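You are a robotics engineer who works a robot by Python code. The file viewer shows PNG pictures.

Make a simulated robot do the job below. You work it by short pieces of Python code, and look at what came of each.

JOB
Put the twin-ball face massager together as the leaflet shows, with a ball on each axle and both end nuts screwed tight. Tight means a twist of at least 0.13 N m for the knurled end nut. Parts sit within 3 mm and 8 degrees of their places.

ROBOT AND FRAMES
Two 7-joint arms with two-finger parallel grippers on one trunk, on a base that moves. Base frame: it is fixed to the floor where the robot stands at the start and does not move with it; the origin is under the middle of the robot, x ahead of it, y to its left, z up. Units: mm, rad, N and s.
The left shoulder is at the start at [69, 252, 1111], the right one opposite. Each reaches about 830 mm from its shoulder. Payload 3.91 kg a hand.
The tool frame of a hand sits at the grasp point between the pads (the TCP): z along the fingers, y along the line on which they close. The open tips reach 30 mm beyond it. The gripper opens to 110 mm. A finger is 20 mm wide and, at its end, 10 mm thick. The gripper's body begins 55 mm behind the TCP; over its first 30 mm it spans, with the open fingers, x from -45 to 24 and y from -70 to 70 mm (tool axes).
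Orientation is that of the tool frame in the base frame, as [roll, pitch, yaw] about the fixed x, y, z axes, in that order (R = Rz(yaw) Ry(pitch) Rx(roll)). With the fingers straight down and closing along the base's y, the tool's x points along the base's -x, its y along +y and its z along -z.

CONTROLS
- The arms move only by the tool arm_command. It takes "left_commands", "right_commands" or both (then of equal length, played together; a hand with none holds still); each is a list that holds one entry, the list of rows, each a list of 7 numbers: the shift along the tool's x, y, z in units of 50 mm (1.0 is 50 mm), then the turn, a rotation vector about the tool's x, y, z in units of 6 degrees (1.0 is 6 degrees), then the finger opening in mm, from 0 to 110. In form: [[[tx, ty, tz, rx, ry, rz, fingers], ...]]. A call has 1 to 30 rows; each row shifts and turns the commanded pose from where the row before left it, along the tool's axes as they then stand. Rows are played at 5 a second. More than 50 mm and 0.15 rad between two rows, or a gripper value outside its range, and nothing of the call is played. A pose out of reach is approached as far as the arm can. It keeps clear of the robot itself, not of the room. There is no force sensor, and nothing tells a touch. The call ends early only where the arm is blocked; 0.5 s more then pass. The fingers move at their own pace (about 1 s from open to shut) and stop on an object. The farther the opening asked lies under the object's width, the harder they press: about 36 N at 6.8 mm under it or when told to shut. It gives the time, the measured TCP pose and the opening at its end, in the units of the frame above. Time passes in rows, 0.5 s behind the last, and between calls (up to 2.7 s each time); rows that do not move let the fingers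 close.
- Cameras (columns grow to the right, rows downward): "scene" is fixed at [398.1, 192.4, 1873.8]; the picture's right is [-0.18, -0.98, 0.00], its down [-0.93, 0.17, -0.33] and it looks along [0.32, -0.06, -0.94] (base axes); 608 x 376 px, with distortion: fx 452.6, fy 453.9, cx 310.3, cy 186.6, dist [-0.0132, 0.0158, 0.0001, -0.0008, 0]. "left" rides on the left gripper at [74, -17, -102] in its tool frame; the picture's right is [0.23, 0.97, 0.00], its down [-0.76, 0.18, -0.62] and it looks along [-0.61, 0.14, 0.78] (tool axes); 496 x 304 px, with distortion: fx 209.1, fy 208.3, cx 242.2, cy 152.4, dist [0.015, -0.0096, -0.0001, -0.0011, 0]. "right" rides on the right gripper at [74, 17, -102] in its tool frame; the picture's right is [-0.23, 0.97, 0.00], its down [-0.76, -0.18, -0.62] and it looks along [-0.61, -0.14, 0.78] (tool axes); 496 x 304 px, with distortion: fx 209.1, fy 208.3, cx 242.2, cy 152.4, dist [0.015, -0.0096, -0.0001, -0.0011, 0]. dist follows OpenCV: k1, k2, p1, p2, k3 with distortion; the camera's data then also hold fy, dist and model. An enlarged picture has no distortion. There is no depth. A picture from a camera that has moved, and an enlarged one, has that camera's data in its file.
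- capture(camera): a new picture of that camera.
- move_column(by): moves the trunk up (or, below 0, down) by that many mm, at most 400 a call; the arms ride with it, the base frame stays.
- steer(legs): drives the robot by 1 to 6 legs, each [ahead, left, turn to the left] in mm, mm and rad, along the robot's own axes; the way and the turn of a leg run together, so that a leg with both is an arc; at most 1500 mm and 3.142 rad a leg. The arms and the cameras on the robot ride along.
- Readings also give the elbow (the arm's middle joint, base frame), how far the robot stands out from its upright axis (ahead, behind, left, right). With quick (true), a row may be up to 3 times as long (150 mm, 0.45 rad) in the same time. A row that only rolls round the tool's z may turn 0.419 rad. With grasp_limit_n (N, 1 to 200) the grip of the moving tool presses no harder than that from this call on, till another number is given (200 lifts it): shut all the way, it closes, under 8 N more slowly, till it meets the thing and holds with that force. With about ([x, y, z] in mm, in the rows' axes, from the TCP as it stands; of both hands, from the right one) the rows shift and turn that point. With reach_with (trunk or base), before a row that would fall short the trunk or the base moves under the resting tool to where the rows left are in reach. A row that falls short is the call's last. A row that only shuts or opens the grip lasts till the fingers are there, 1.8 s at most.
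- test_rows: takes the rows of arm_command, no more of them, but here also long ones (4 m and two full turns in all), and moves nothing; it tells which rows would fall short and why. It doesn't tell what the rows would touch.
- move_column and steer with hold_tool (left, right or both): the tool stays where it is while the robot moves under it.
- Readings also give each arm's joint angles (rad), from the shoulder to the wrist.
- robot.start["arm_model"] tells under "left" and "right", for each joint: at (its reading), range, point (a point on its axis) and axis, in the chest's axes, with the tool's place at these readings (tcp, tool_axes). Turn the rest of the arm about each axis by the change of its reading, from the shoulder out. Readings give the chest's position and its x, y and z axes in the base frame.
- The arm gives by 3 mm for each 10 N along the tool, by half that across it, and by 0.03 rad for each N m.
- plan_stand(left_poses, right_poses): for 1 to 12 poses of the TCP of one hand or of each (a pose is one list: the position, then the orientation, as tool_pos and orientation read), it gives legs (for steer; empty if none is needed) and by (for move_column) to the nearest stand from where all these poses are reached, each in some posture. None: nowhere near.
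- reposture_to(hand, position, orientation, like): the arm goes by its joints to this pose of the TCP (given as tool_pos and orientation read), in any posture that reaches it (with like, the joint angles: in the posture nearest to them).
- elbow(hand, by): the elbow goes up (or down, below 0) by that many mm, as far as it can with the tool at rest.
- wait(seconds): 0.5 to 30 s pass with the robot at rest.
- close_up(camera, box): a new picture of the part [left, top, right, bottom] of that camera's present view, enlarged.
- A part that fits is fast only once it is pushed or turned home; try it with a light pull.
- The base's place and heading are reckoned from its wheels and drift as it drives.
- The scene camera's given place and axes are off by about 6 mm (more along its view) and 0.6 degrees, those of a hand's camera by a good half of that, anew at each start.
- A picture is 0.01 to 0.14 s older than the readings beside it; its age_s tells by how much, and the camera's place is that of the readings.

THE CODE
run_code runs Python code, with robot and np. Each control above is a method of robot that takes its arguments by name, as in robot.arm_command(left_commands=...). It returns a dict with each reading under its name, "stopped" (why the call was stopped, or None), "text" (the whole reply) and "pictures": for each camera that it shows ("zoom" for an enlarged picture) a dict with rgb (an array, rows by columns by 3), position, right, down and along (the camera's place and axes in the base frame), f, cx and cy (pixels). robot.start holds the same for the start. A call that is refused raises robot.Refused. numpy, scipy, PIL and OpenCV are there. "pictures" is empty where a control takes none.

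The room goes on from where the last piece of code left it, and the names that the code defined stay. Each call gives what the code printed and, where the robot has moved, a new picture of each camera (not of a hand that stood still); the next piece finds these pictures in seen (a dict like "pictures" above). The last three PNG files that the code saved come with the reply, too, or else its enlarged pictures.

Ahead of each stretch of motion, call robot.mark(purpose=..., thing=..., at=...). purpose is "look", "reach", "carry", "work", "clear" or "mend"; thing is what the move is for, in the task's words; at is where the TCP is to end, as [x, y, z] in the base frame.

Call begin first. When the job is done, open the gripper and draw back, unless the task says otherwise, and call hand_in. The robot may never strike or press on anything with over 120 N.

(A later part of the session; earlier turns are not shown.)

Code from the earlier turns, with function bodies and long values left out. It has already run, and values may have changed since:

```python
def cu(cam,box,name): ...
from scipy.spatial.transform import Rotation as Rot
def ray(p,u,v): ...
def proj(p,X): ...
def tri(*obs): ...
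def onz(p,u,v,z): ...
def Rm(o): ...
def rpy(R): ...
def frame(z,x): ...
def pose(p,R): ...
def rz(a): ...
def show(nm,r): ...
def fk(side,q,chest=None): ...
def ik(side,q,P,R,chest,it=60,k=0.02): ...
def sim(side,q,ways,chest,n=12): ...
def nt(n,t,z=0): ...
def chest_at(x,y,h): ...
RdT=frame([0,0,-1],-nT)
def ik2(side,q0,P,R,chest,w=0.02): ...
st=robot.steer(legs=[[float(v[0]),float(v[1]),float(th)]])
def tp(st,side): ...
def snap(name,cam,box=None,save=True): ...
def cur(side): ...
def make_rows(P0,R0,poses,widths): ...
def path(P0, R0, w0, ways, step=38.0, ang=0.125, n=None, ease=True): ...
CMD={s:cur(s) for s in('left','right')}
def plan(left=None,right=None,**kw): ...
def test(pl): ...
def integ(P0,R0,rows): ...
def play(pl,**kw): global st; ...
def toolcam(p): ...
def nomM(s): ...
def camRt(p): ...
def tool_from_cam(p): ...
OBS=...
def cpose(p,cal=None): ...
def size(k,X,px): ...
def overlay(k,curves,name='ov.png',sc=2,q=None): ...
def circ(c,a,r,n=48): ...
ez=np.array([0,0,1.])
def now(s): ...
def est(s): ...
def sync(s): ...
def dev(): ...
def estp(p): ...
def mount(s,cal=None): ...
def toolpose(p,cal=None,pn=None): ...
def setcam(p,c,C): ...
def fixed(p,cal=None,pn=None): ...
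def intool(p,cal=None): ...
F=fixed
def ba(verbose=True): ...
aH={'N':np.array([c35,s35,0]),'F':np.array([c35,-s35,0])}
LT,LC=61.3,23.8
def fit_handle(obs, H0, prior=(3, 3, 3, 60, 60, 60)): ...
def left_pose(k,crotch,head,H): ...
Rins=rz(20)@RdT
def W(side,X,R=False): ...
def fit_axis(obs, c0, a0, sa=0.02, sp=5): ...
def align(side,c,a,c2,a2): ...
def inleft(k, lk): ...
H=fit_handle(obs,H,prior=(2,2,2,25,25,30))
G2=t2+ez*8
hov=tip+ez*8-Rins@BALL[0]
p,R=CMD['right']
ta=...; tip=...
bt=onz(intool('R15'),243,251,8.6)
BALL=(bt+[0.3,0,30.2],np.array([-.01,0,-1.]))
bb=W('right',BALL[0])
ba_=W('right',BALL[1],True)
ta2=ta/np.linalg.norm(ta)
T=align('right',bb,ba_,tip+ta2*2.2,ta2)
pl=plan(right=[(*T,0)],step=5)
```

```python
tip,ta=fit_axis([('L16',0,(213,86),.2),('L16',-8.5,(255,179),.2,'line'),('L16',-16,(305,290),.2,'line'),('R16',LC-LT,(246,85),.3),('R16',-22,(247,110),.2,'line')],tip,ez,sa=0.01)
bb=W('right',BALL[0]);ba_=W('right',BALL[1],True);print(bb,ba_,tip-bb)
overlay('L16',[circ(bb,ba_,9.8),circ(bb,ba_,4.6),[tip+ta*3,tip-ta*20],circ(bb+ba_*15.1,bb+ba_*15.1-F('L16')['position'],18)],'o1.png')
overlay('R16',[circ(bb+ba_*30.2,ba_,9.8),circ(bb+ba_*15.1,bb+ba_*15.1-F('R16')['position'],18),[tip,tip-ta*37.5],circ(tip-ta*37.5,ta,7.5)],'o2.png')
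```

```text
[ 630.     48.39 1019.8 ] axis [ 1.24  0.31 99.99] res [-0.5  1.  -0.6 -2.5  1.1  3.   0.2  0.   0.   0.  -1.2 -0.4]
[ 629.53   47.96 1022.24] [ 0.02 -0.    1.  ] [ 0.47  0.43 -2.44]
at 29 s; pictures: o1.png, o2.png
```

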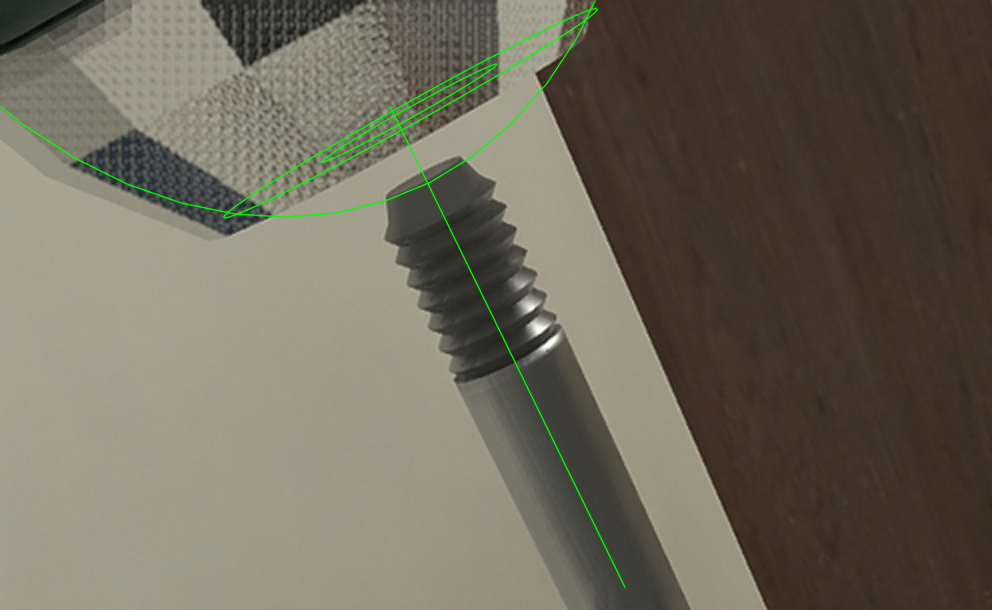

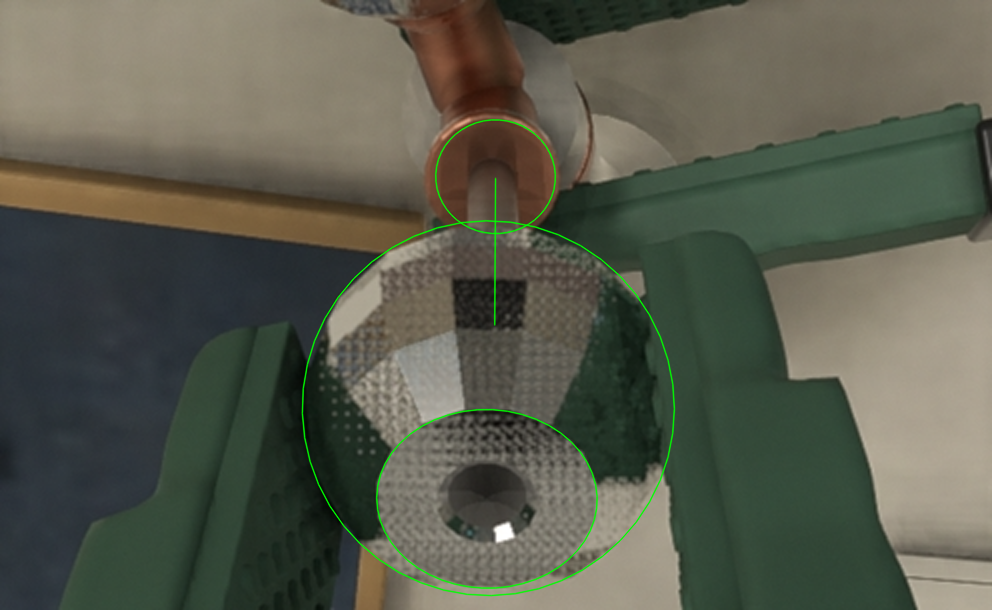

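```python
ta2=np.array([.008,.003,1]);ta2/=np.linalg.norm(ta2)
bb=bb-ez*0.8+[0.25,0,0]
pr,Rr_=est('right');BALL=(Rr_.T@(bb-pr),BALL[1])
T1=align('right',bb,ba_,tip-ta2*0.5,ta2)
robot.mark(purpose='work',thing='slide the second ball down its axle',at=[float(a) for a in T1[0]-ta2*37])
play({'right':make_rows(*CMD['right'],[T1,(T1[0]-ta2*3.5,T1[1]),(T1[0]-ta2*8,T1[1]),(T1[0]-ta2*13,T1[1])],[0]*4)});dev()
snap('L17','left',[150,0,350,125]);snap('R17','right',[190,70,290,155]);
```

```text
t 30.0 stopped None
left [632.6  67.6 952. ] dev [ 1.63 -0.98  0.53] rot dev mrad [-1.17  3.14  0.91] w 23.9 q [ 1.3   0.05 -0.99  1.5   1.83 -0.75  1.49]
right [ 628.7   47.  1046.5] dev [-0.26 -1.3   0.61] rot dev mrad [-5.97  5.71  0.75] w 32.9 q [-0.26  2.41  0.96  2.   -1.04  1.35 -1.96]
left est [632.28  67.65 951.37] dev [ 1.31 -0.92 -0.1 ] [-0.34  3.37  0.57]
right est [ 628.59   47.77 1046.25] dev [-0.37 -0.53  0.36] [-5.16  5.94 -0.04]
at 30 s; pictures: scene, right, L17.png, R17.png
```

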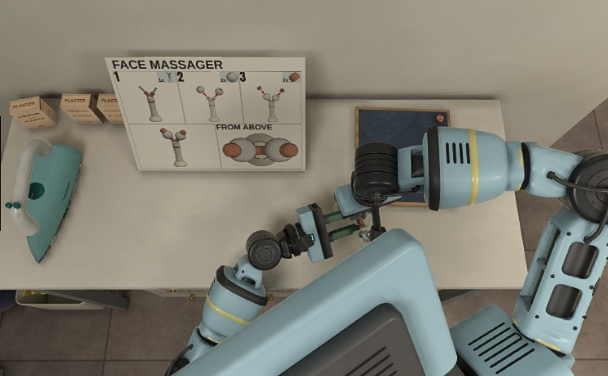

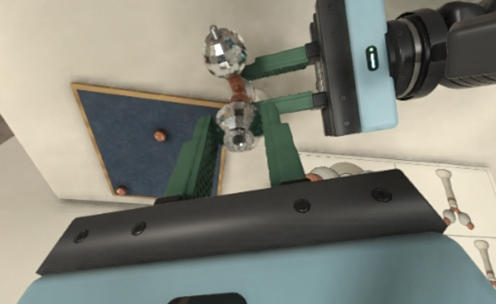

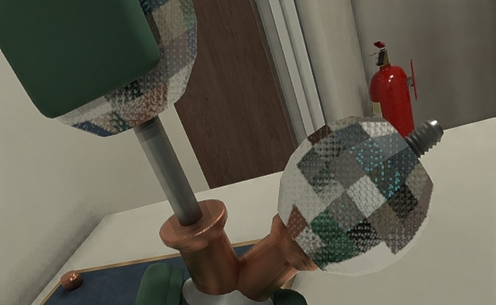

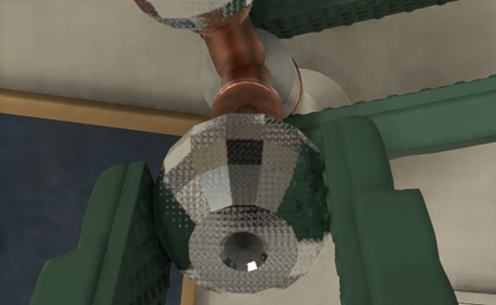

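```python
sync('right');p,R=CMD['right'];bz=W('right',BALL[0]);rem=(bz-(tip-ta2*(LT-LC)))@ta2;print(rem)
pl={'right':make_rows(p,R,[(p-ta2*d+[0.3,0.3,0],R) for d in(6,13,19,rem-1,rem+0.6)],[0]*5)}
robot.mark(purpose='work',thing='slide the second ball down its axle',at=[float(a) for a in p-ta2*rem])
play(pl);dev()
snap('L18','left',[150,0,350,125]);snap('R18','right',[190,70,290,155]);
```

```text
24.347762665482385
t 31.3 stopped None
left [632.4  67.6 951.5] dev [ 1.43 -0.98  0.03] rot dev mrad [-0.55  5.36  1.27] w 23.9 q [ 1.3   0.05 -0.99  1.5   1.83 -0.75  1.5 ]
right [ 629.    48.2 1020.8] dev [ 0.31  0.21 -0.51] rot dev mrad [-0.81 -0.22  0.79] w 32.9 q [-0.29  2.41  0.93  2.02 -1.09  1.3  -1.94]
left est [632.35  67.8  950.98] dev [ 1.38 -0.77 -0.5 ] [-0.33  6.13  1.23]
right est [ 629.33   48.38 1021.72] dev [0.64 0.39 0.42] [-0.91 -0.88  0.13]
at 31 s; pictures: scene, right, L18.png, R18.png
```

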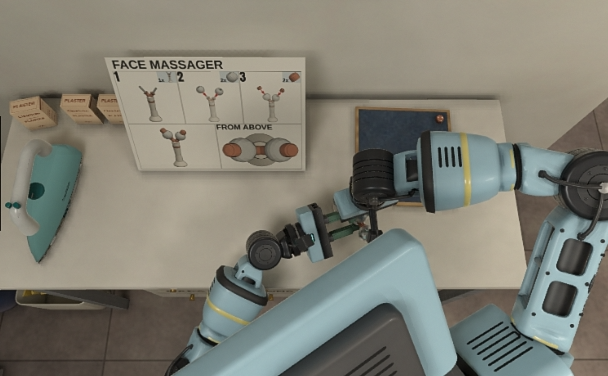

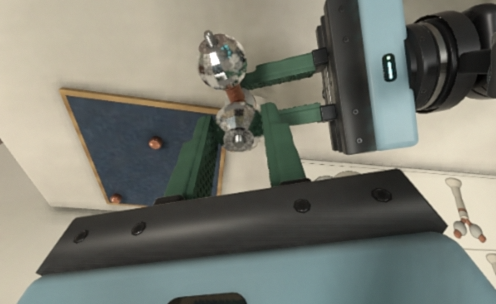

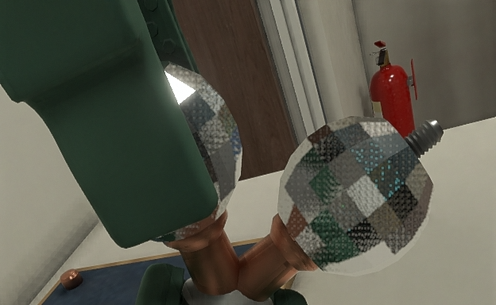

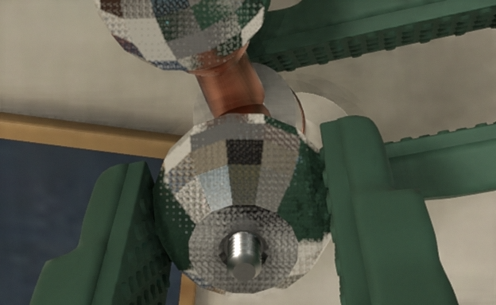

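```python
sync('right');p,R=CMD['right']
robot.mark(purpose='clear',thing='second ball',at=[float(a) for a in p+ta2*44])
play({'right':make_rows(p,R,[(p,R),(p+ta2*2,R),(p+ta2*22,R),(p+ta2*44,R)],[45,50,50,50])})
snap('L19','left',[150,0,350,125])
sync('right')
N1=np.array([752.2,-105.3,862.]);Rn1=rz(25)@RdT
pl=plan(right=[(np.array([690,-25,1045]),rz(22)@RdT,46),(N1+[-3,4,62],Rn1,40),(N1+ez*24,Rn1,40)],step=40)
test(pl)
robot.mark(purpose='reach',thing='first end nut',at=[float(a) for a in N1+ez*24])
play(pl);dev()
snap('R20','right',[190,75,290,155]);snap('L20','left',[150,0,350,125]);
```

```text
t 32.8 stopped None
left [631.9  67.9 951.7] dev [ 0.93 -0.68  0.23] rot dev mrad [-2.28  2.86  0.55] w 23.9 q [ 1.29  0.05 -0.99  1.5   1.84 -0.75  1.49]
right [ 629.9   48.2 1063.9] dev [ 0.22 -0.32 -1.82] rot dev mrad [0.1  0.66 1.66] w 49.8 q [-0.23  2.42  0.97  1.97 -1.    1.39 -1.98]
{'right': 9} every row is in reach
t 35.7 stopped None
left [632.2  67.9 951. ] dev [ 1.23 -0.68 -0.47] rot dev mrad [-2.35  0.78 -0.64] w 23.9 q [ 1.29  0.05 -0.99  1.5   1.84 -0.75  1.49]
right [ 751.5 -104.2  886.7] dev [-0.7  1.1  0.7] rot dev mrad [ 1.21 -6.92  1.22] w 40.1 q [-0.55  2.14  0.75  1.72 -1.35  1.17 -2.51]
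left est [631.96  67.85 951.12] dev [ 0.99 -0.72 -0.35] [-2.96  1.9  -0.13]
right est [ 751.25 -104.46  886.75] dev [-0.95  0.84  0.75] [ 2.16 -6.71  0.96]
at 36 s; pictures: scene, right, L19.png, R20.png, L20.png
```

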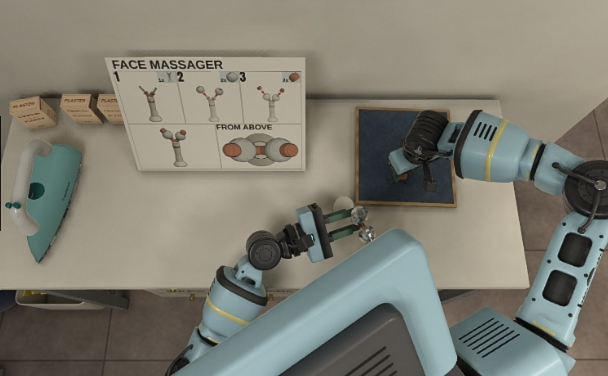

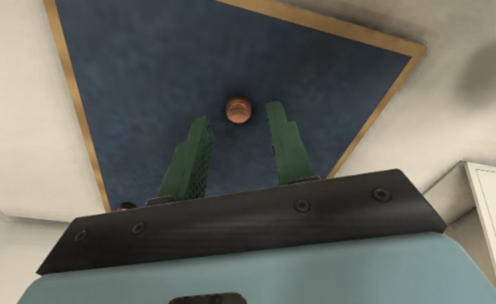

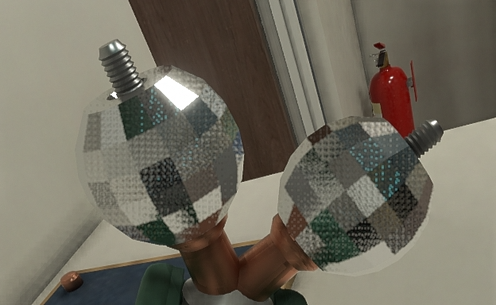

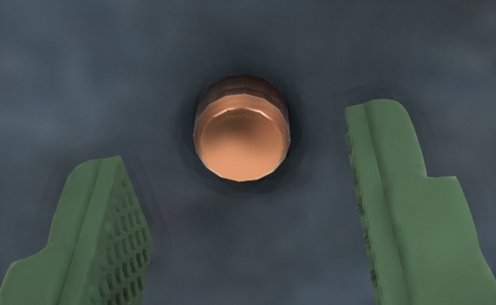

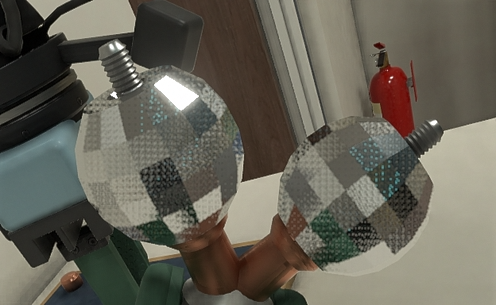

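```python
snap('R20z','right',[215,92,261,128])
OBS['nut1']['R20']=(241.5,144);OBS['nut1']['Rw']=(414,33)
PT=ba(False)
n1=onz(F('R20'),241.5,144,PT['nut1'][2]);print(n1)
overlay('R20z',[circ(n1,ez,8.4),circ(n1-ez*1.8,ez,10.),circ(n1-ez*12,ez,10.)],'o1.png')
```

```text
cost 29.999060544631618 256
{'left': array([ 2.12, -3.69,  0.99, -3.27, -0.96, -0.61]), 'right': array([ 2.53, -1.53,  0.58, -7.38, -0.65,  0.38]), 'scene': array([  0.06,   0.22, -12.51,  10.22,  -0.96, -12.56]), 'drift': array([ 0.55, -0.52,  9.58])} [ 9.74  0.68 29.69]
tipN [631.46 204.82 822.09] [0.44 0.49 1.02]
tipF [699.79 192.97 831.34] [0.58 0.53 1.29]
colN [657.   231.73 828.98] [0.51 0.65 1.26]
colF [683.41 225.97 834.37] [0.58 0.65 1.29]
nut1 [ 752.18 -105.04  842.22] [0.38 0.38 0.85]
ball1 [834.35 -41.52 860.43] [2.15 1.04 5.07]
nut2 [ 892.85 -236.68  841.44] [0.79 0.99 1.22]
tNR [ 664.34 -211.82  830.72] [1.36 1.13 2.74]
tNL [710.52  15.93 831.61] [3.69 1.63 9.52]
tFL [957.56 -34.48 831.72] [3.32 0.85 3.81]
tFR [ 911.44 -262.84  831.14] [0.84 1.11 1.4 ]
ball1b [750.22 -60.53 859.12] [0.38 0.49 1.13]
ball2 [ 901.57 -193.61  860.4 ] [0.72 0.79 1.21]
[ 752.23 -104.97  842.22]
at 36 s; pictures: R20z.png, o1.png
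```

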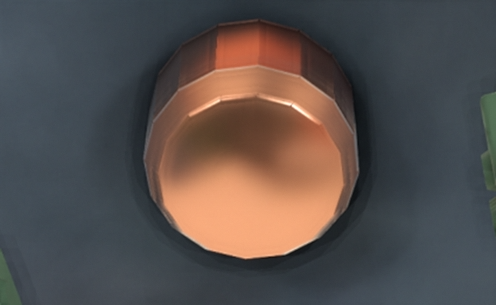

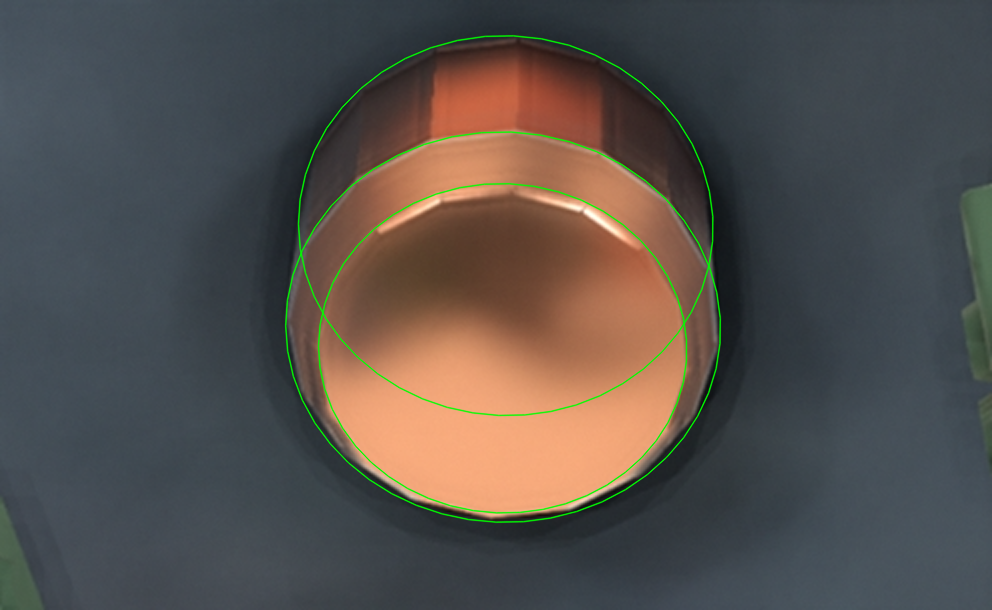

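```python
sync('right')
N1=np.array([n1[0],n1[1],861.0])
pl=plan(right=[(N1,Rn1,30)],step=12)
robot.mark(purpose='reach',thing='first end nut',at=[float(a) for a in N1])
play(pl);dev()
snap('R21','right',[205,100,275,152]);
pr,Rr_=est('right');print(Rr_.T@(n1-pr))
overlay('R21',[circ(n1,ez,8.4),circ(n1-ez*1.8,ez,10.),circ(n1-ez*12,ez,10.)],'o1.png')
```

```text
t 37.2 stopped None
left [632.3  68.  950.9] dev [ 1.33 -0.58 -0.57] rot dev mrad [-2.35  0.78 -0.64] w 23.9 q [ 1.29  0.05 -0.99  1.5   1.84 -0.75  1.49]
right [ 753.5 -105.9  860.7] dev [ 1.27 -0.93 -0.3 ] rot dev mrad [1.28 1.37 2.22] w 31.0 q [-0.61  2.16  0.74  1.69 -1.35  1.12 -2.53]
left est [632.02  67.91 951.07] dev [ 1.05 -0.66 -0.41] [-2.9   1.91 -0.06]
right est [ 753.62 -105.89  859.76] dev [ 1.39 -0.92 -1.24] [2.27 2.6  2.36]
[ 1.08  1.19 17.54]
at 37 s; pictures: scene, right, R21.png, o1.png
```

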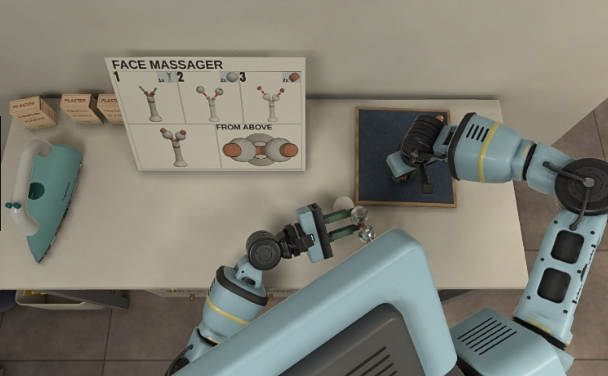

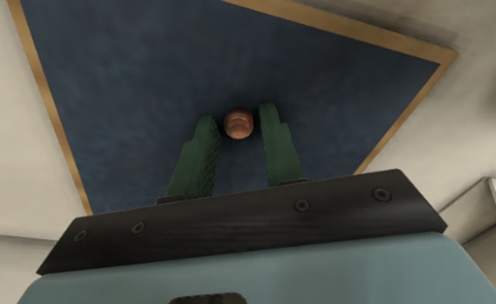

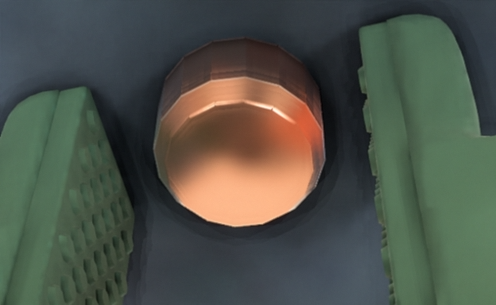

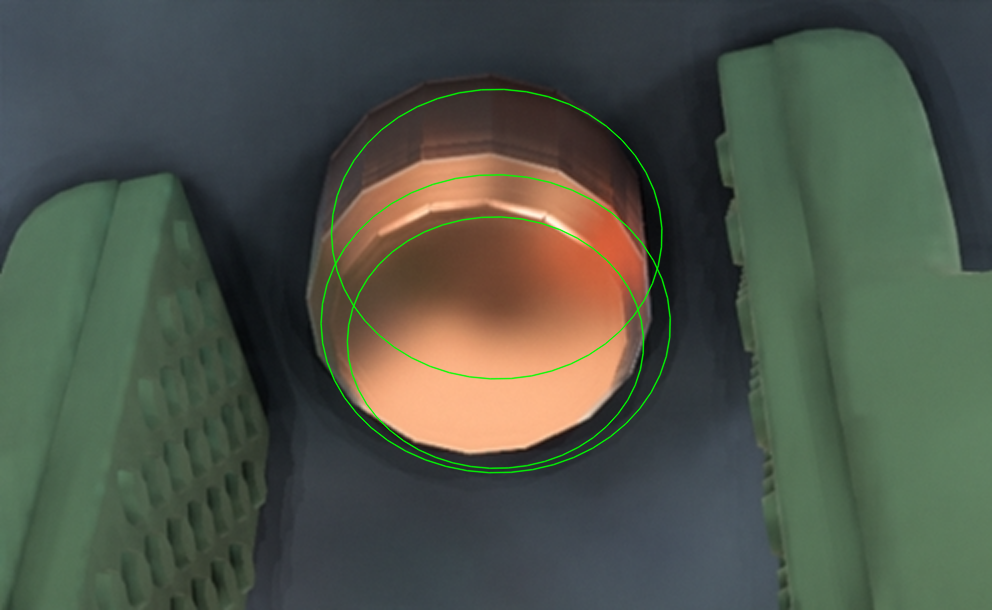

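```python
print(onz(intool('R21'),239.5,164,18.8))
robot.mark(purpose='reach',thing='first end nut',at=[float(a) for a in N1])
play({'right':[[1.3/50,0.2/50,-0.3/50,0,0,0,26.],[0,0,0,0,0,0,0.]]},grasp_limit_n=14);dev()
snap('R22','right',[205,100,275,152]);
```

```text
[ 1.7   0.42 18.8 ]
t 38.3 stopped None
left [632.2  67.9 951. ] dev [ 1.23 -0.68 -0.47] rot dev mrad [-2.35  0.78 -0.64] w 23.9 q [ 1.29  0.05 -0.99  1.5   1.84 -0.75  1.49]
right [ 752.2 -104.   860.3] dev [ 1.28  1.11 -1.  ] rot dev mrad [0.77 3.31 2.22] w 18.9 q [-0.61  2.15  0.74  1.7  -1.35  1.12 -2.52]
left est [631.96  67.86 951.12] dev [ 1.   -0.72 -0.35] [-2.96  1.9  -0.1 ]
right est [ 752.83 -104.77  861.37] dev [1.91 0.34 0.07] [1.76 2.06 1.62]
at 38 s; pictures: scene, right, R22.png
```

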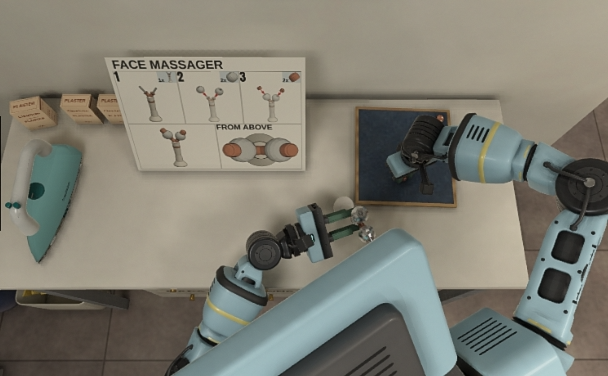

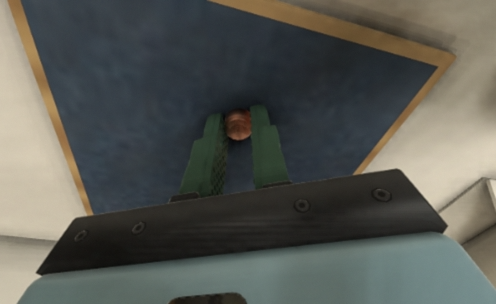

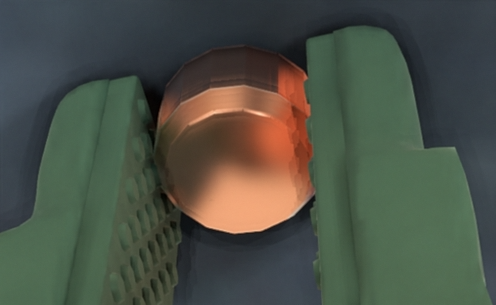

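```python
nt_=onz(intool('R22'),239,171,19.0);print(nt_)
NUT=nt_+[0,0,12]
def rotto(a,b):
    v=np.cross(a,b);return Rot.from_rotvec(v/max(np.linalg.norm(v),1e-9)*np.arctan2(np.linalg.norm(v),a@b)).as_matrix()
ta2=np.array([.006,.003,1]);ta2/=np.linalg.norm(ta2)
Rs=rotto(ez,ta2)@rz(68)@RdT
hov=tip+ta2*4-Rs@NUT
sync('right');p,R=CMD['right']
pl=plan(right=[(p+[-3,3,40],rz(28)@RdT,0),(np.array([690,-25,1050]),rz(52)@RdT,0),(hov+[6,-7,24],rz(66)@RdT,0),(hov,Rs,0)],step=38)
for r in pl['right']:r[6]=0.
test(pl)
robot.mark(purpose='carry',thing='first end nut to the axle',at=[float(a) for a in hov])
play(pl);dev()
snap('L23','left',[150,0,250,62]);snap('R23','right',[195,80,285,155]);
```

```text
[ 0.68  0.11 19.  ]
{'right': 10} every row is in reach
t 40.8 stopped None
left [632.3  67.9 951. ] dev [ 1.33 -0.68 -0.47] rot dev mrad [-2.35  0.78 -0.64] w 23.9 q [ 1.29  0.05 -0.99  1.5   1.84 -0.75  1.49]
right [ 629.3   47.8 1054.4] dev [-1.36 -1.21 -0.39] rot dev mrad [-3.09  6.83 -3.32] w 18.9 q [-0.32  2.39  1.05  1.98 -1.06  1.42 -2.78]
left est [632.06  67.8  951.12] dev [ 1.09 -0.77 -0.35] [-2.94  1.89 -0.19]
right est [ 629.5    48.33 1054.41] dev [-1.16 -0.68 -0.38] [-4.17  5.46 -4.41]
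at 41 s; pictures: scene, right, L23.png, R23.png
```

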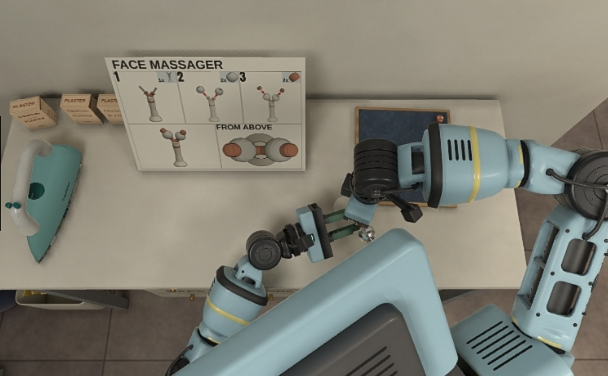

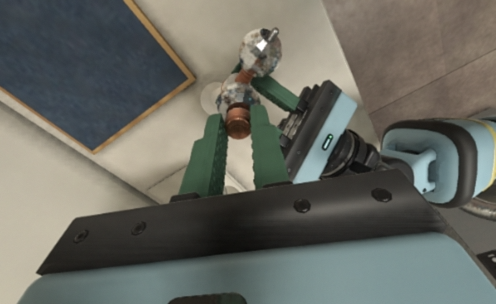

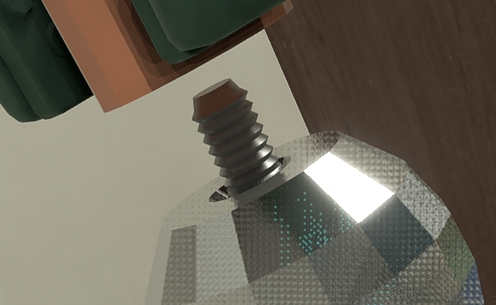

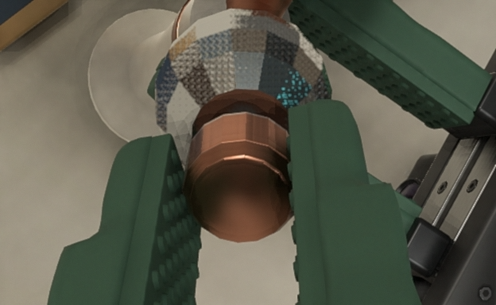

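```python
tipw=W('left',H[0]+H[1]@aH['F']*LT);print(tipw,onz(F('L23'),213,86,tipw[2]))
nb=W('right',NUT);na=-est('right')[1][:,2];print(nb,na,tip-nb)
def sph(k,c,r): return circ(c,c-F(k)['position'],r*1.005)
def model(k,nb,na,tip,ta,name):
    overlay(k,[circ(nb,na,10),circ(nb+na*12,na,8.4),circ(tip,ta,2),circ(tip-ta*7.5,ta,9.8),sph(k,tip-ta*22.6,18),[tip+ta*4,tip-ta*8]],name)
model('L23',nb,na,tip,ta2,'o1.png');model('R23',nb,na,tip,ta2,'o2.png')
```

```text
[ 629.93   48.29 1019.01] [ 633.22   39.97 1019.01]
[ 628.69   47.6  1023.42] [0.01 0.01 1.  ] [ 1.31  0.79 -3.63]
at 41 s; pictures: o1.png, o2.png
```

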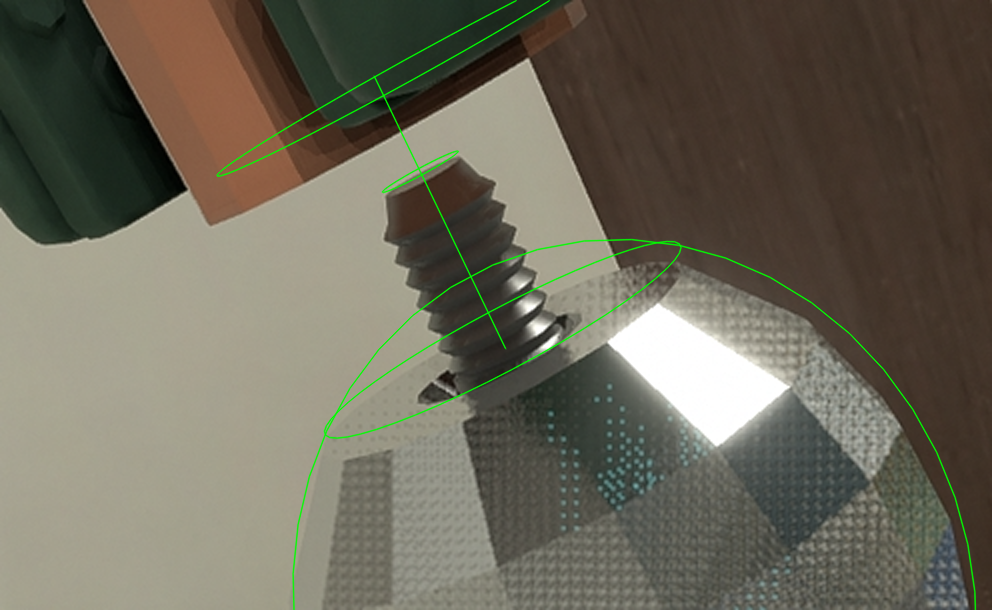

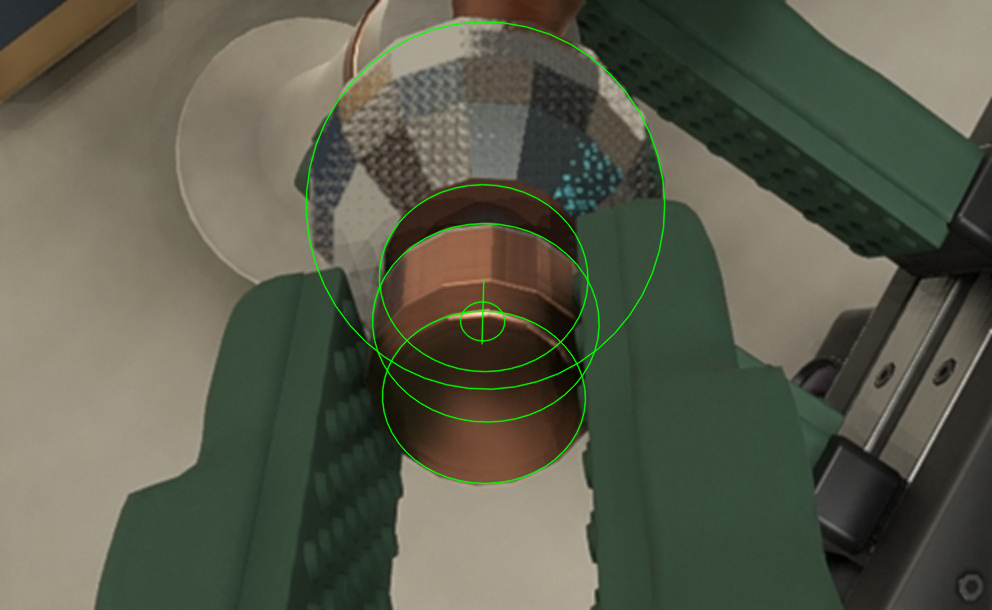

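```python
def midray(k,a,b):
    q=F(k);o,d1=ray(q,*a);_,d2=ray(q,*b);return proj(q,o+(d1+d2)*50)
m=midray('L23',(104,112),(294,7));print(m)
tip,ta=fit_axis([('L23',0,(213,86),.15),('L23',-8,(250,172),.2,'line'),('R23',-22.8,(243,101),.3),('R23',-7.8,(242,137),.4)],tip,ta2,sa=0.005)
nb,na=fit_axis([('L23',0,m,.2),('R23',12,(242,199),.15)],nb,na,sa=0.005)
print(tip-nb)
```

```text
[198.29  59.89]
[ 629.85   48.25 1019.59] axis [  0.66   0.33 100.  ] res [-0.3  0.4 -1.6 -0.4  1.  -0.3  0.5 -0.  -0.  -0.  -0.1 -0.1]
[ 629.54   48.37 1021.78] axis [ 0.9   0.62 99.99] res [ 2.  -0.  -0.5  1.4  0.2  0.2 -0.3  0.5  0.2]
[ 0.31 -0.12 -2.19]
at 41 s; pictures: none, as the robot has not moved
```

```python
sync('right');p,R=CMD['right'];d=np.array([.3,-.1,0])
robot.mark(purpose='carry',thing='first end nut onto the thread',at=[float(a) for a in p-ta2*5.5])
play({'right':make_rows(p,R,[(p+d-ta2*1.5,R),(p+d-ta2*3.5,R),(p+d-ta2*5.5,R)],[0]*3)});dev()
snap('L24','left',[150,0,250,62]);snap('R24','right',[195,80,285,155]);
```

```text
t 41.8 stopped None
left [632.4  68.  950.9] dev [ 1.43 -0.58 -0.57] rot dev mrad [-2.6   1.75  1.36] w 23.9 q [ 1.29  0.05 -0.99  1.5   1.84 -0.75  1.49]
right [ 630.2   49.2 1048.5] dev [ 0.43  0.98 -0.41] rot dev mrad [ 3.08 -1.08 -1.91] w 18.9 q [-0.33  2.39  1.04  1.98 -1.07  1.41 -2.77]
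left est [632.14  67.92 951.04] dev [ 1.17 -0.65 -0.44] [-2.96  2.91  1.07]
right est [ 630.17   49.71 1047.81] dev [ 0.4   1.49 -1.1 ] [ 1.82 -2.26 -1.7 ]
at 42 s; pictures: scene, right, L24.png, R24.png
```

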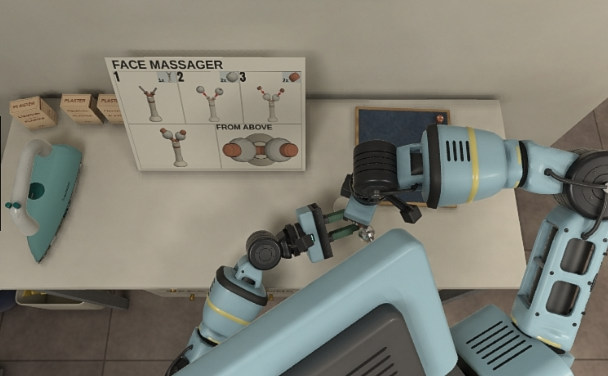

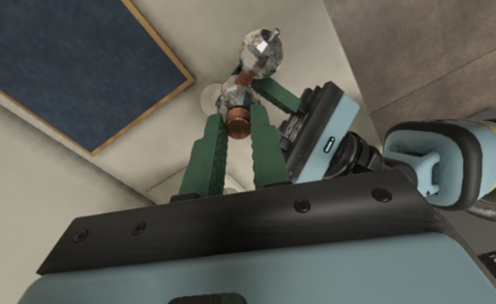

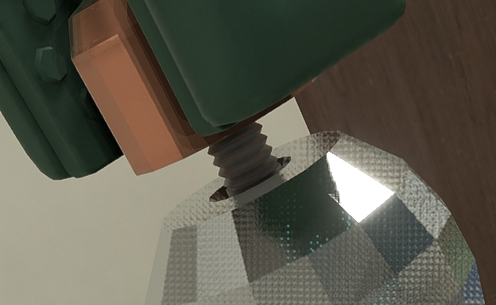

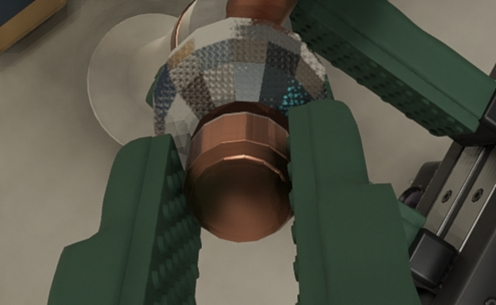

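```python
def nut_s(k,uv,ax_k,side=0):
    # depth of the nut's lower rim below the axle tip, from its silhouette corner in left picture k
    q=intool(k);a=H[1]@aH[ax_k];t=H[0]+a*LT;best=None
    d=proj(q,t-a)-proj(q,t);d/=np.linalg.norm(d);nrm=np.array([-d[1],d[0]])
    for s in np.arange(-6,12,0.02):
        c=t-a*s;v=np.cross(a,c-q['position']);v/=np.linalg.norm(v)
        for sg in(1,-1):
            e=proj(q,c+sg*v*10)-uv
            if best is None or np.linalg.norm(e)<best[0]:best=(np.linalg.norm(e),s,e)
    return round(best[1],2),best[2].round(1)
print(nut_s('L23',(104,112),'F'),nut_s('L24',(135,175),'F'),'ball flat',nut_s('L24',(161,226),'F'),nut_s('L24',(340,132),'F'))
robot.mark(purpose='work',thing='seat the first end nut on the thread',at=[float(a) for a in CMD['right'][0]-ta2*1.6])
play({'right':[[0,0,0.8/50,0,0,0,0.],[0,0,0.8/50,0,0,0,0.]]});dev()
snap('L25','left',[150,0,250,62]);snap('R25','right',[195,80,285,155]);
```

```text
(np.float64(-2.8), array([-0., -0.])) (np.float64(2.72), array([ 2.5, -1.5])) ball flat (np.float64(7.54), array([ 4. , -2.1])) (np.float64(7.58), array([ 5.4, -2.2]))
t 42.3 stopped None
left [632.4  68.1 950.6] dev [ 1.43 -0.48 -0.87] rot dev mrad [-2.21  4.94 -0.27] w 23.9 q [ 1.29  0.05 -0.99  1.5   1.84 -0.75  1.49]
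right [ 630.4   48.6 1047.3] dev [ 0.65  0.4  -0.01] rot dev mrad [ 2.24 -0.55 -1.91] w 18.9 q [-0.33  2.39  1.04  1.98 -1.07  1.41 -2.77]
left est [632.16  68.   950.74] dev [ 1.2  -0.58 -0.73] [-2.55  5.1   0.46]
right est [ 630.34   48.75 1046.67] dev [ 0.59  0.54 -0.64] [ 0.8  -0.84 -2.55]
at 42 s; pictures: scene, L25.png, R25.png
```

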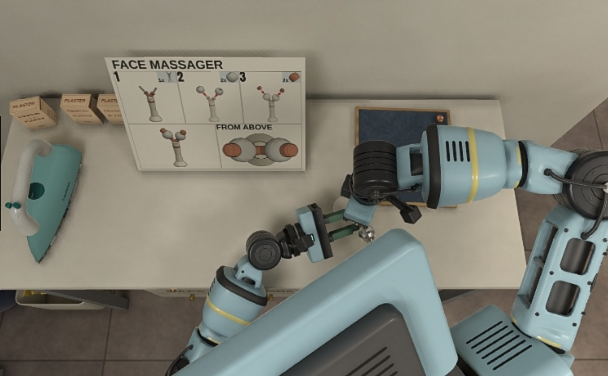

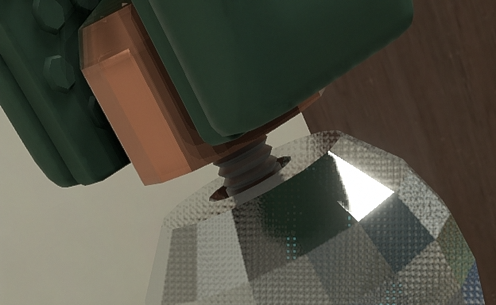

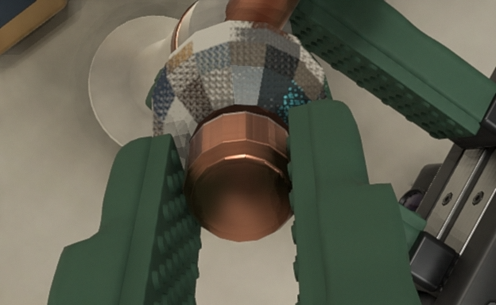

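```python
print(nut_s('L25',(145,185),'F'))
U=np.radians(6)
def stroke_rows(ang,feed,off=(0,0),rate=0.40,w=0.):
    n=int(np.ceil(abs(ang)/rate));a=ang/n;c=np.array([off[0],off[1],0]);d=c-Rot.from_rotvec([0,0,a]).as_matrix()@c+[0,0,feed/n]
    return [[float(x) for x in d/50]+[0,0,float(a/U),w] for _ in range(n)]
rows=stroke_rows(5.6,1.12+0.5,(0.6,0.1))
test({'right':rows})
robot.mark(purpose='work',thing='screw on the first end nut',at=[float(a) for a in CMD['right'][0]-ta2*1.5])
try:
    play({'right':rows});dev()
    snap('L26','left',[150,0,250,62]);snap('R26','right',[195,80,285,155]);
except robot.Refused as e: print('refused',e)
```

```text
(np.float64(3.84), array([-1. ,  0.5]))
{'right': 14} every row is in reach
t 45.6 stopped None
left [632.4  68.  950.7] dev [ 1.43 -0.58 -0.77] rot dev mrad [-1.9   6.05 -1.09] w 23.9 q [ 1.29  0.05 -0.99  1.5   1.84 -0.75  1.49]
right [ 630.1   48.1 1045.6] dev [ 0.75 -0.25 -0.1 ] rot dev mrad [-0.68 -4.75  6.95] w 18.9 q [-0.1   2.53  0.73  1.99 -0.9   1.2   2.69]
left est [632.64  67.74 950.66] dev [ 1.67 -0.84 -0.81] [-2.49  6.5  -0.05]
right est [ 629.78   48.52 1045.5 ] dev [ 0.43  0.17 -0.2 ] [-1.13 -5.31  6.13]
at 46 s; pictures: scene, right, L26.png, R26.png
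```

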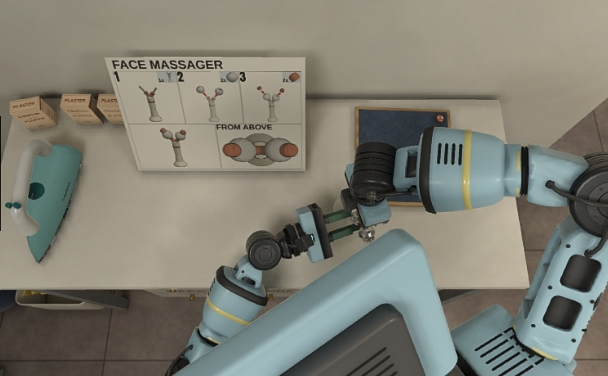

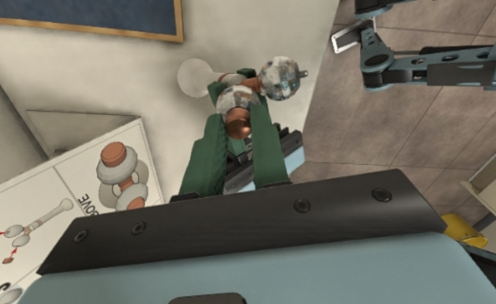

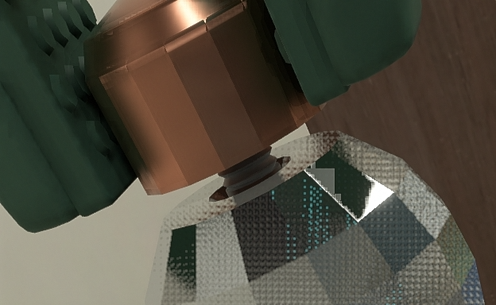

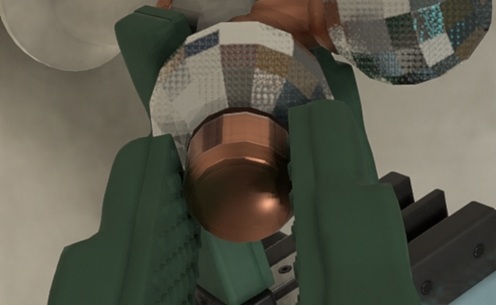

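```python
print(nut_s('L26',(149,195),'F'))
def unwind(ang=5.6,up=0.7,w=32.):
    rows=[[0,0,0,0,0,0,w]]+stroke_rows(-ang,-up,w=w);return rows
rows=unwind();test({'right':rows})
robot.mark(purpose='work',thing='screw on the first end nut: new grip',at=[float(a) for a in CMD['right'][0]])
play({'right':rows});dev()
snap('L27','left',[150,0,250,62]);snap('R27','right',[195,80,285,155]);
```

```text
(np.float64(4.72), array([ 0.1, -0.2]))
{'right': 15} every row is in reach
t 49.5 stopped None
left [632.3  68.  950.8] dev [ 1.33 -0.58 -0.67] rot dev mrad [-2.6   1.75  1.36] w 23.9 q [ 1.29  0.05 -0.99  1.5   1.84 -0.75  1.49]
right [ 629.9   50.  1046.4] dev [0.54 1.65 0.  ] rot dev mrad [ 0.65 -3.07 12.13] w 31.8 q [-0.68  2.31  1.5   1.98 -1.24  1.67 -2.67]
left est [631.81  68.2  950.43] dev [ 0.84 -0.38 -1.04] [-3.11  2.27  0.77]
right est [ 630.19   49.68 1046.96] dev [0.83 1.33 0.56] [ 0.1  -3.74 10.49]
at 50 s; pictures: scene, right, L27.png, R27.png
```

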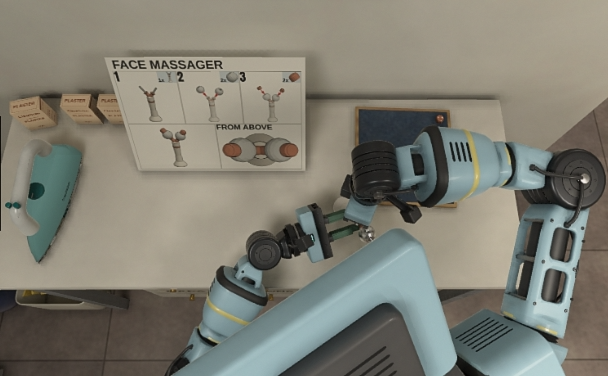

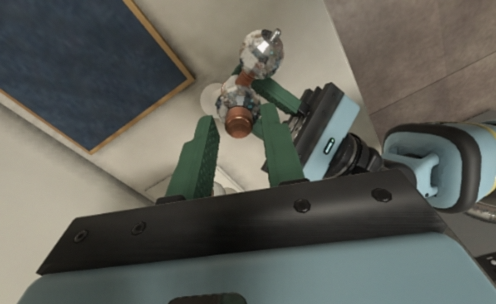

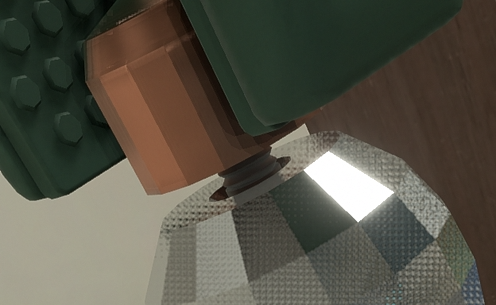

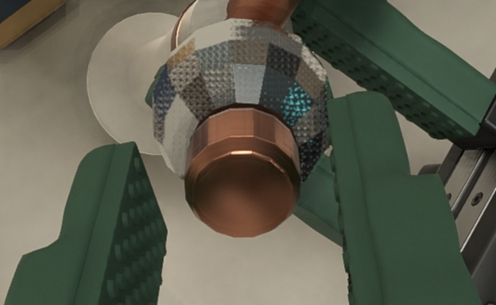

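```python
print(onz(intool('R27'),242,194,19.7),st['right_elbow'])
rows=[[0.8/50,0,0.2/50,0,0,0,26.],[0,0,0,0,0,0,0.]]+stroke_rows(5.6,1.2,(0.2,0.0));test({'right':rows})
robot.mark(purpose='work',thing='screw on the first end nut',at=[float(a) for a in CMD['right'][0]-ta2*1.2])
play({'right':rows},grasp_limit_n=14);dev();print(st['right_elbow'])
snap('L28','left',[150,0,250,62]);snap('R28','right',[195,80,285,155]);
```

```text
[ 1.32  0.34 19.7 ] [581.3, -251.0, 1198.8]
{'right': 16} every row is in reach
t 54.0 stopped None
left [632.7  67.5 950.9] dev [ 1.73 -1.08 -0.57] rot dev mrad [-2.15  7.01  0.91] w 23.9 q [ 1.3   0.05 -0.99  1.5   1.83 -0.75  1.5 ]
right [ 629.7   48.2 1045.6] dev [0.92 0.5  0.59] rot dev mrad [ 4.74 -8.14  1.95] w 18.5 q [-0.15  2.48  0.82  1.99 -0.96  1.26  2.74]
left est [632.31  67.85 950.58] dev [ 1.34 -0.73 -0.89] [-2.11  6.58  0.31]
right est [ 629.86   49.34 1045.87] dev [1.08 1.64 0.87] [ 5.21 -7.17  2.81]
[525.9, -228.3, 1316.2]
at 54 s; pictures: scene, right, L28.png, R28.png
```

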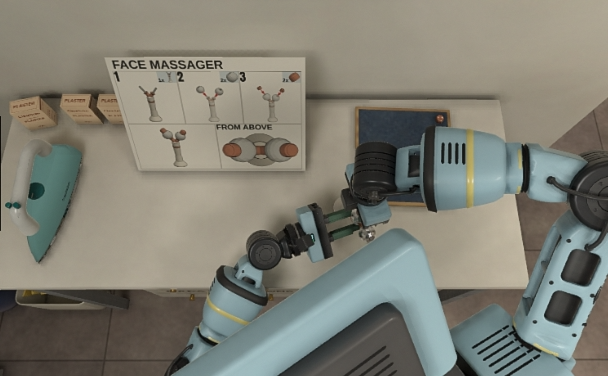

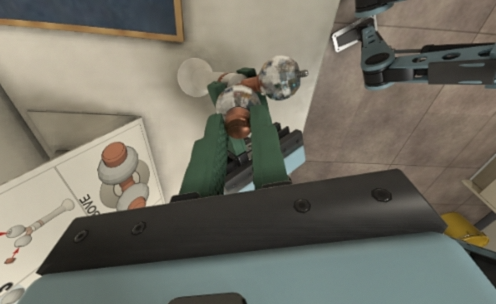

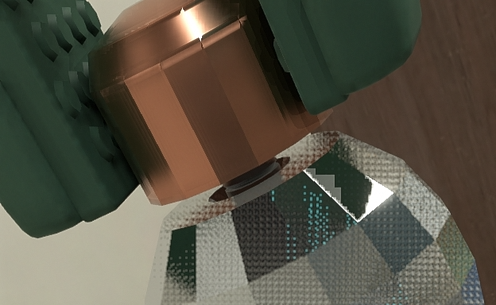

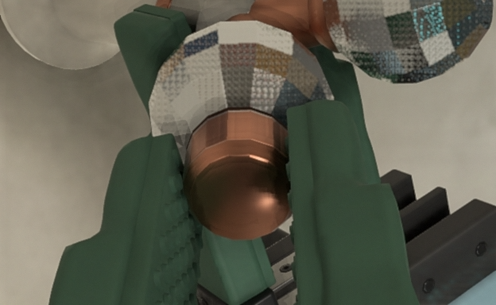

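```python
print(nut_s('L28',(154,206),'F'))
robot.mark(purpose='work',thing='screw on the first end nut',at=[float(a) for a in CMD['right'][0]-ta2*0.9])
play({'right':unwind(5.6,0.1,30.)});dev()
snap('L29','left',[150,0,250,62]);snap('R29','right',[195,80,285,155]);
```

```text
(np.float64(5.74), array([ 0.9, -0.5]))
t 57.7 stopped None
left [632.3  68.  951.3] dev [ 1.33 -0.58 -0.17] rot dev mrad [-2.11 -0.19  0.36] w 23.9 q [ 1.3   0.06 -0.99  1.51  1.83 -0.75  1.5 ]
right [ 629.9   49.  1045. ] dev [ 1.11  1.3  -0.11] rot dev mrad [ 1.71 -1.38  9.11] w 30.5 q [-0.67  2.31  1.49  1.99 -1.24  1.66 -2.67]
left est [632.47  68.17 951.34] dev [ 1.51 -0.41 -0.14] [-2.08  0.67  0.45]
right est [ 630.32   48.85 1044.45] dev [ 1.53  1.15 -0.65] [ 1.71 -1.73  9.12]
at 58 s; pictures: scene, right, L29.png, R29.png
```

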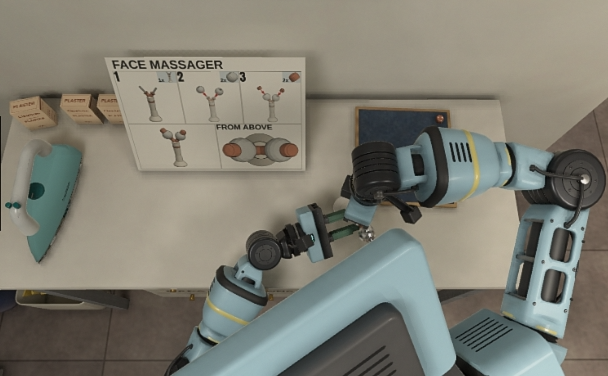

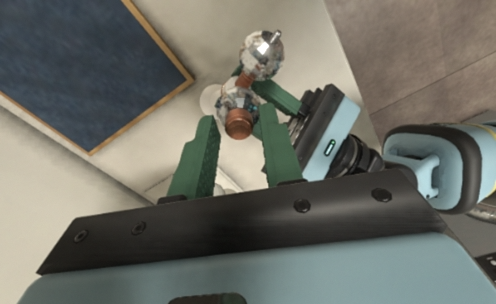

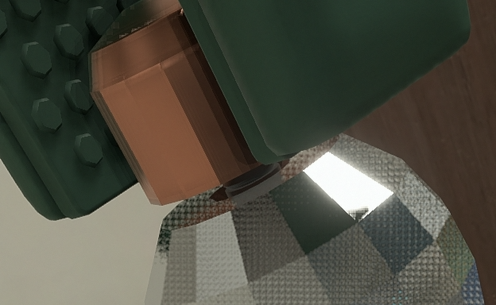

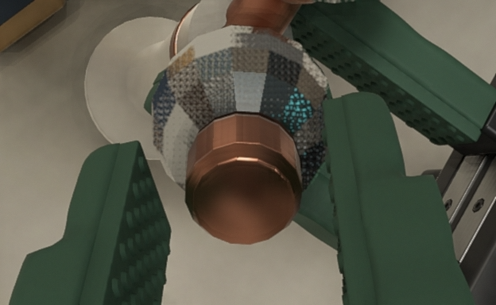

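```python
rows=[[0.3/50,0.2/50,-0.3/50,0,0,0,0.]]+stroke_rows(5.6,0.9,(0.2,0.0))
rows=[[0.3/50,0.2/50,-0.3/50,0,0,0,26.],[0,0,0,0,0,0,0.]]+rows[1:]
play({'right':rows},grasp_limit_n=14);dev()
snap('L30','left',[150,0,250,62]);snap('R30','right',[195,80,285,155]);
```

```text
t 61.9 stopped None
left [632.5  67.9 951.1] dev [ 1.53 -0.68 -0.37] rot dev mrad [-3.08  3.69 -0.63] w 23.9 q [ 1.29  0.05 -0.99  1.5   1.84 -0.75  1.49]
right [ 630.    49.1 1044.8] dev [1.68 1.52 0.29] rot dev mrad [-1.68 -4.86  2.95] w 18.5 q [-0.17  2.48  0.83  1.99 -0.97  1.26  2.74]
left est [632.63  67.89 951.  ] dev [ 1.66 -0.69 -0.47] [-2.48  4.35  0.35]
right est [ 630.04   49.24 1044.61] dev [1.72 1.66 0.09] [-0.85 -5.22  2.5 ]
at 62 s; pictures: scene, right, L30.png, R30.png
```

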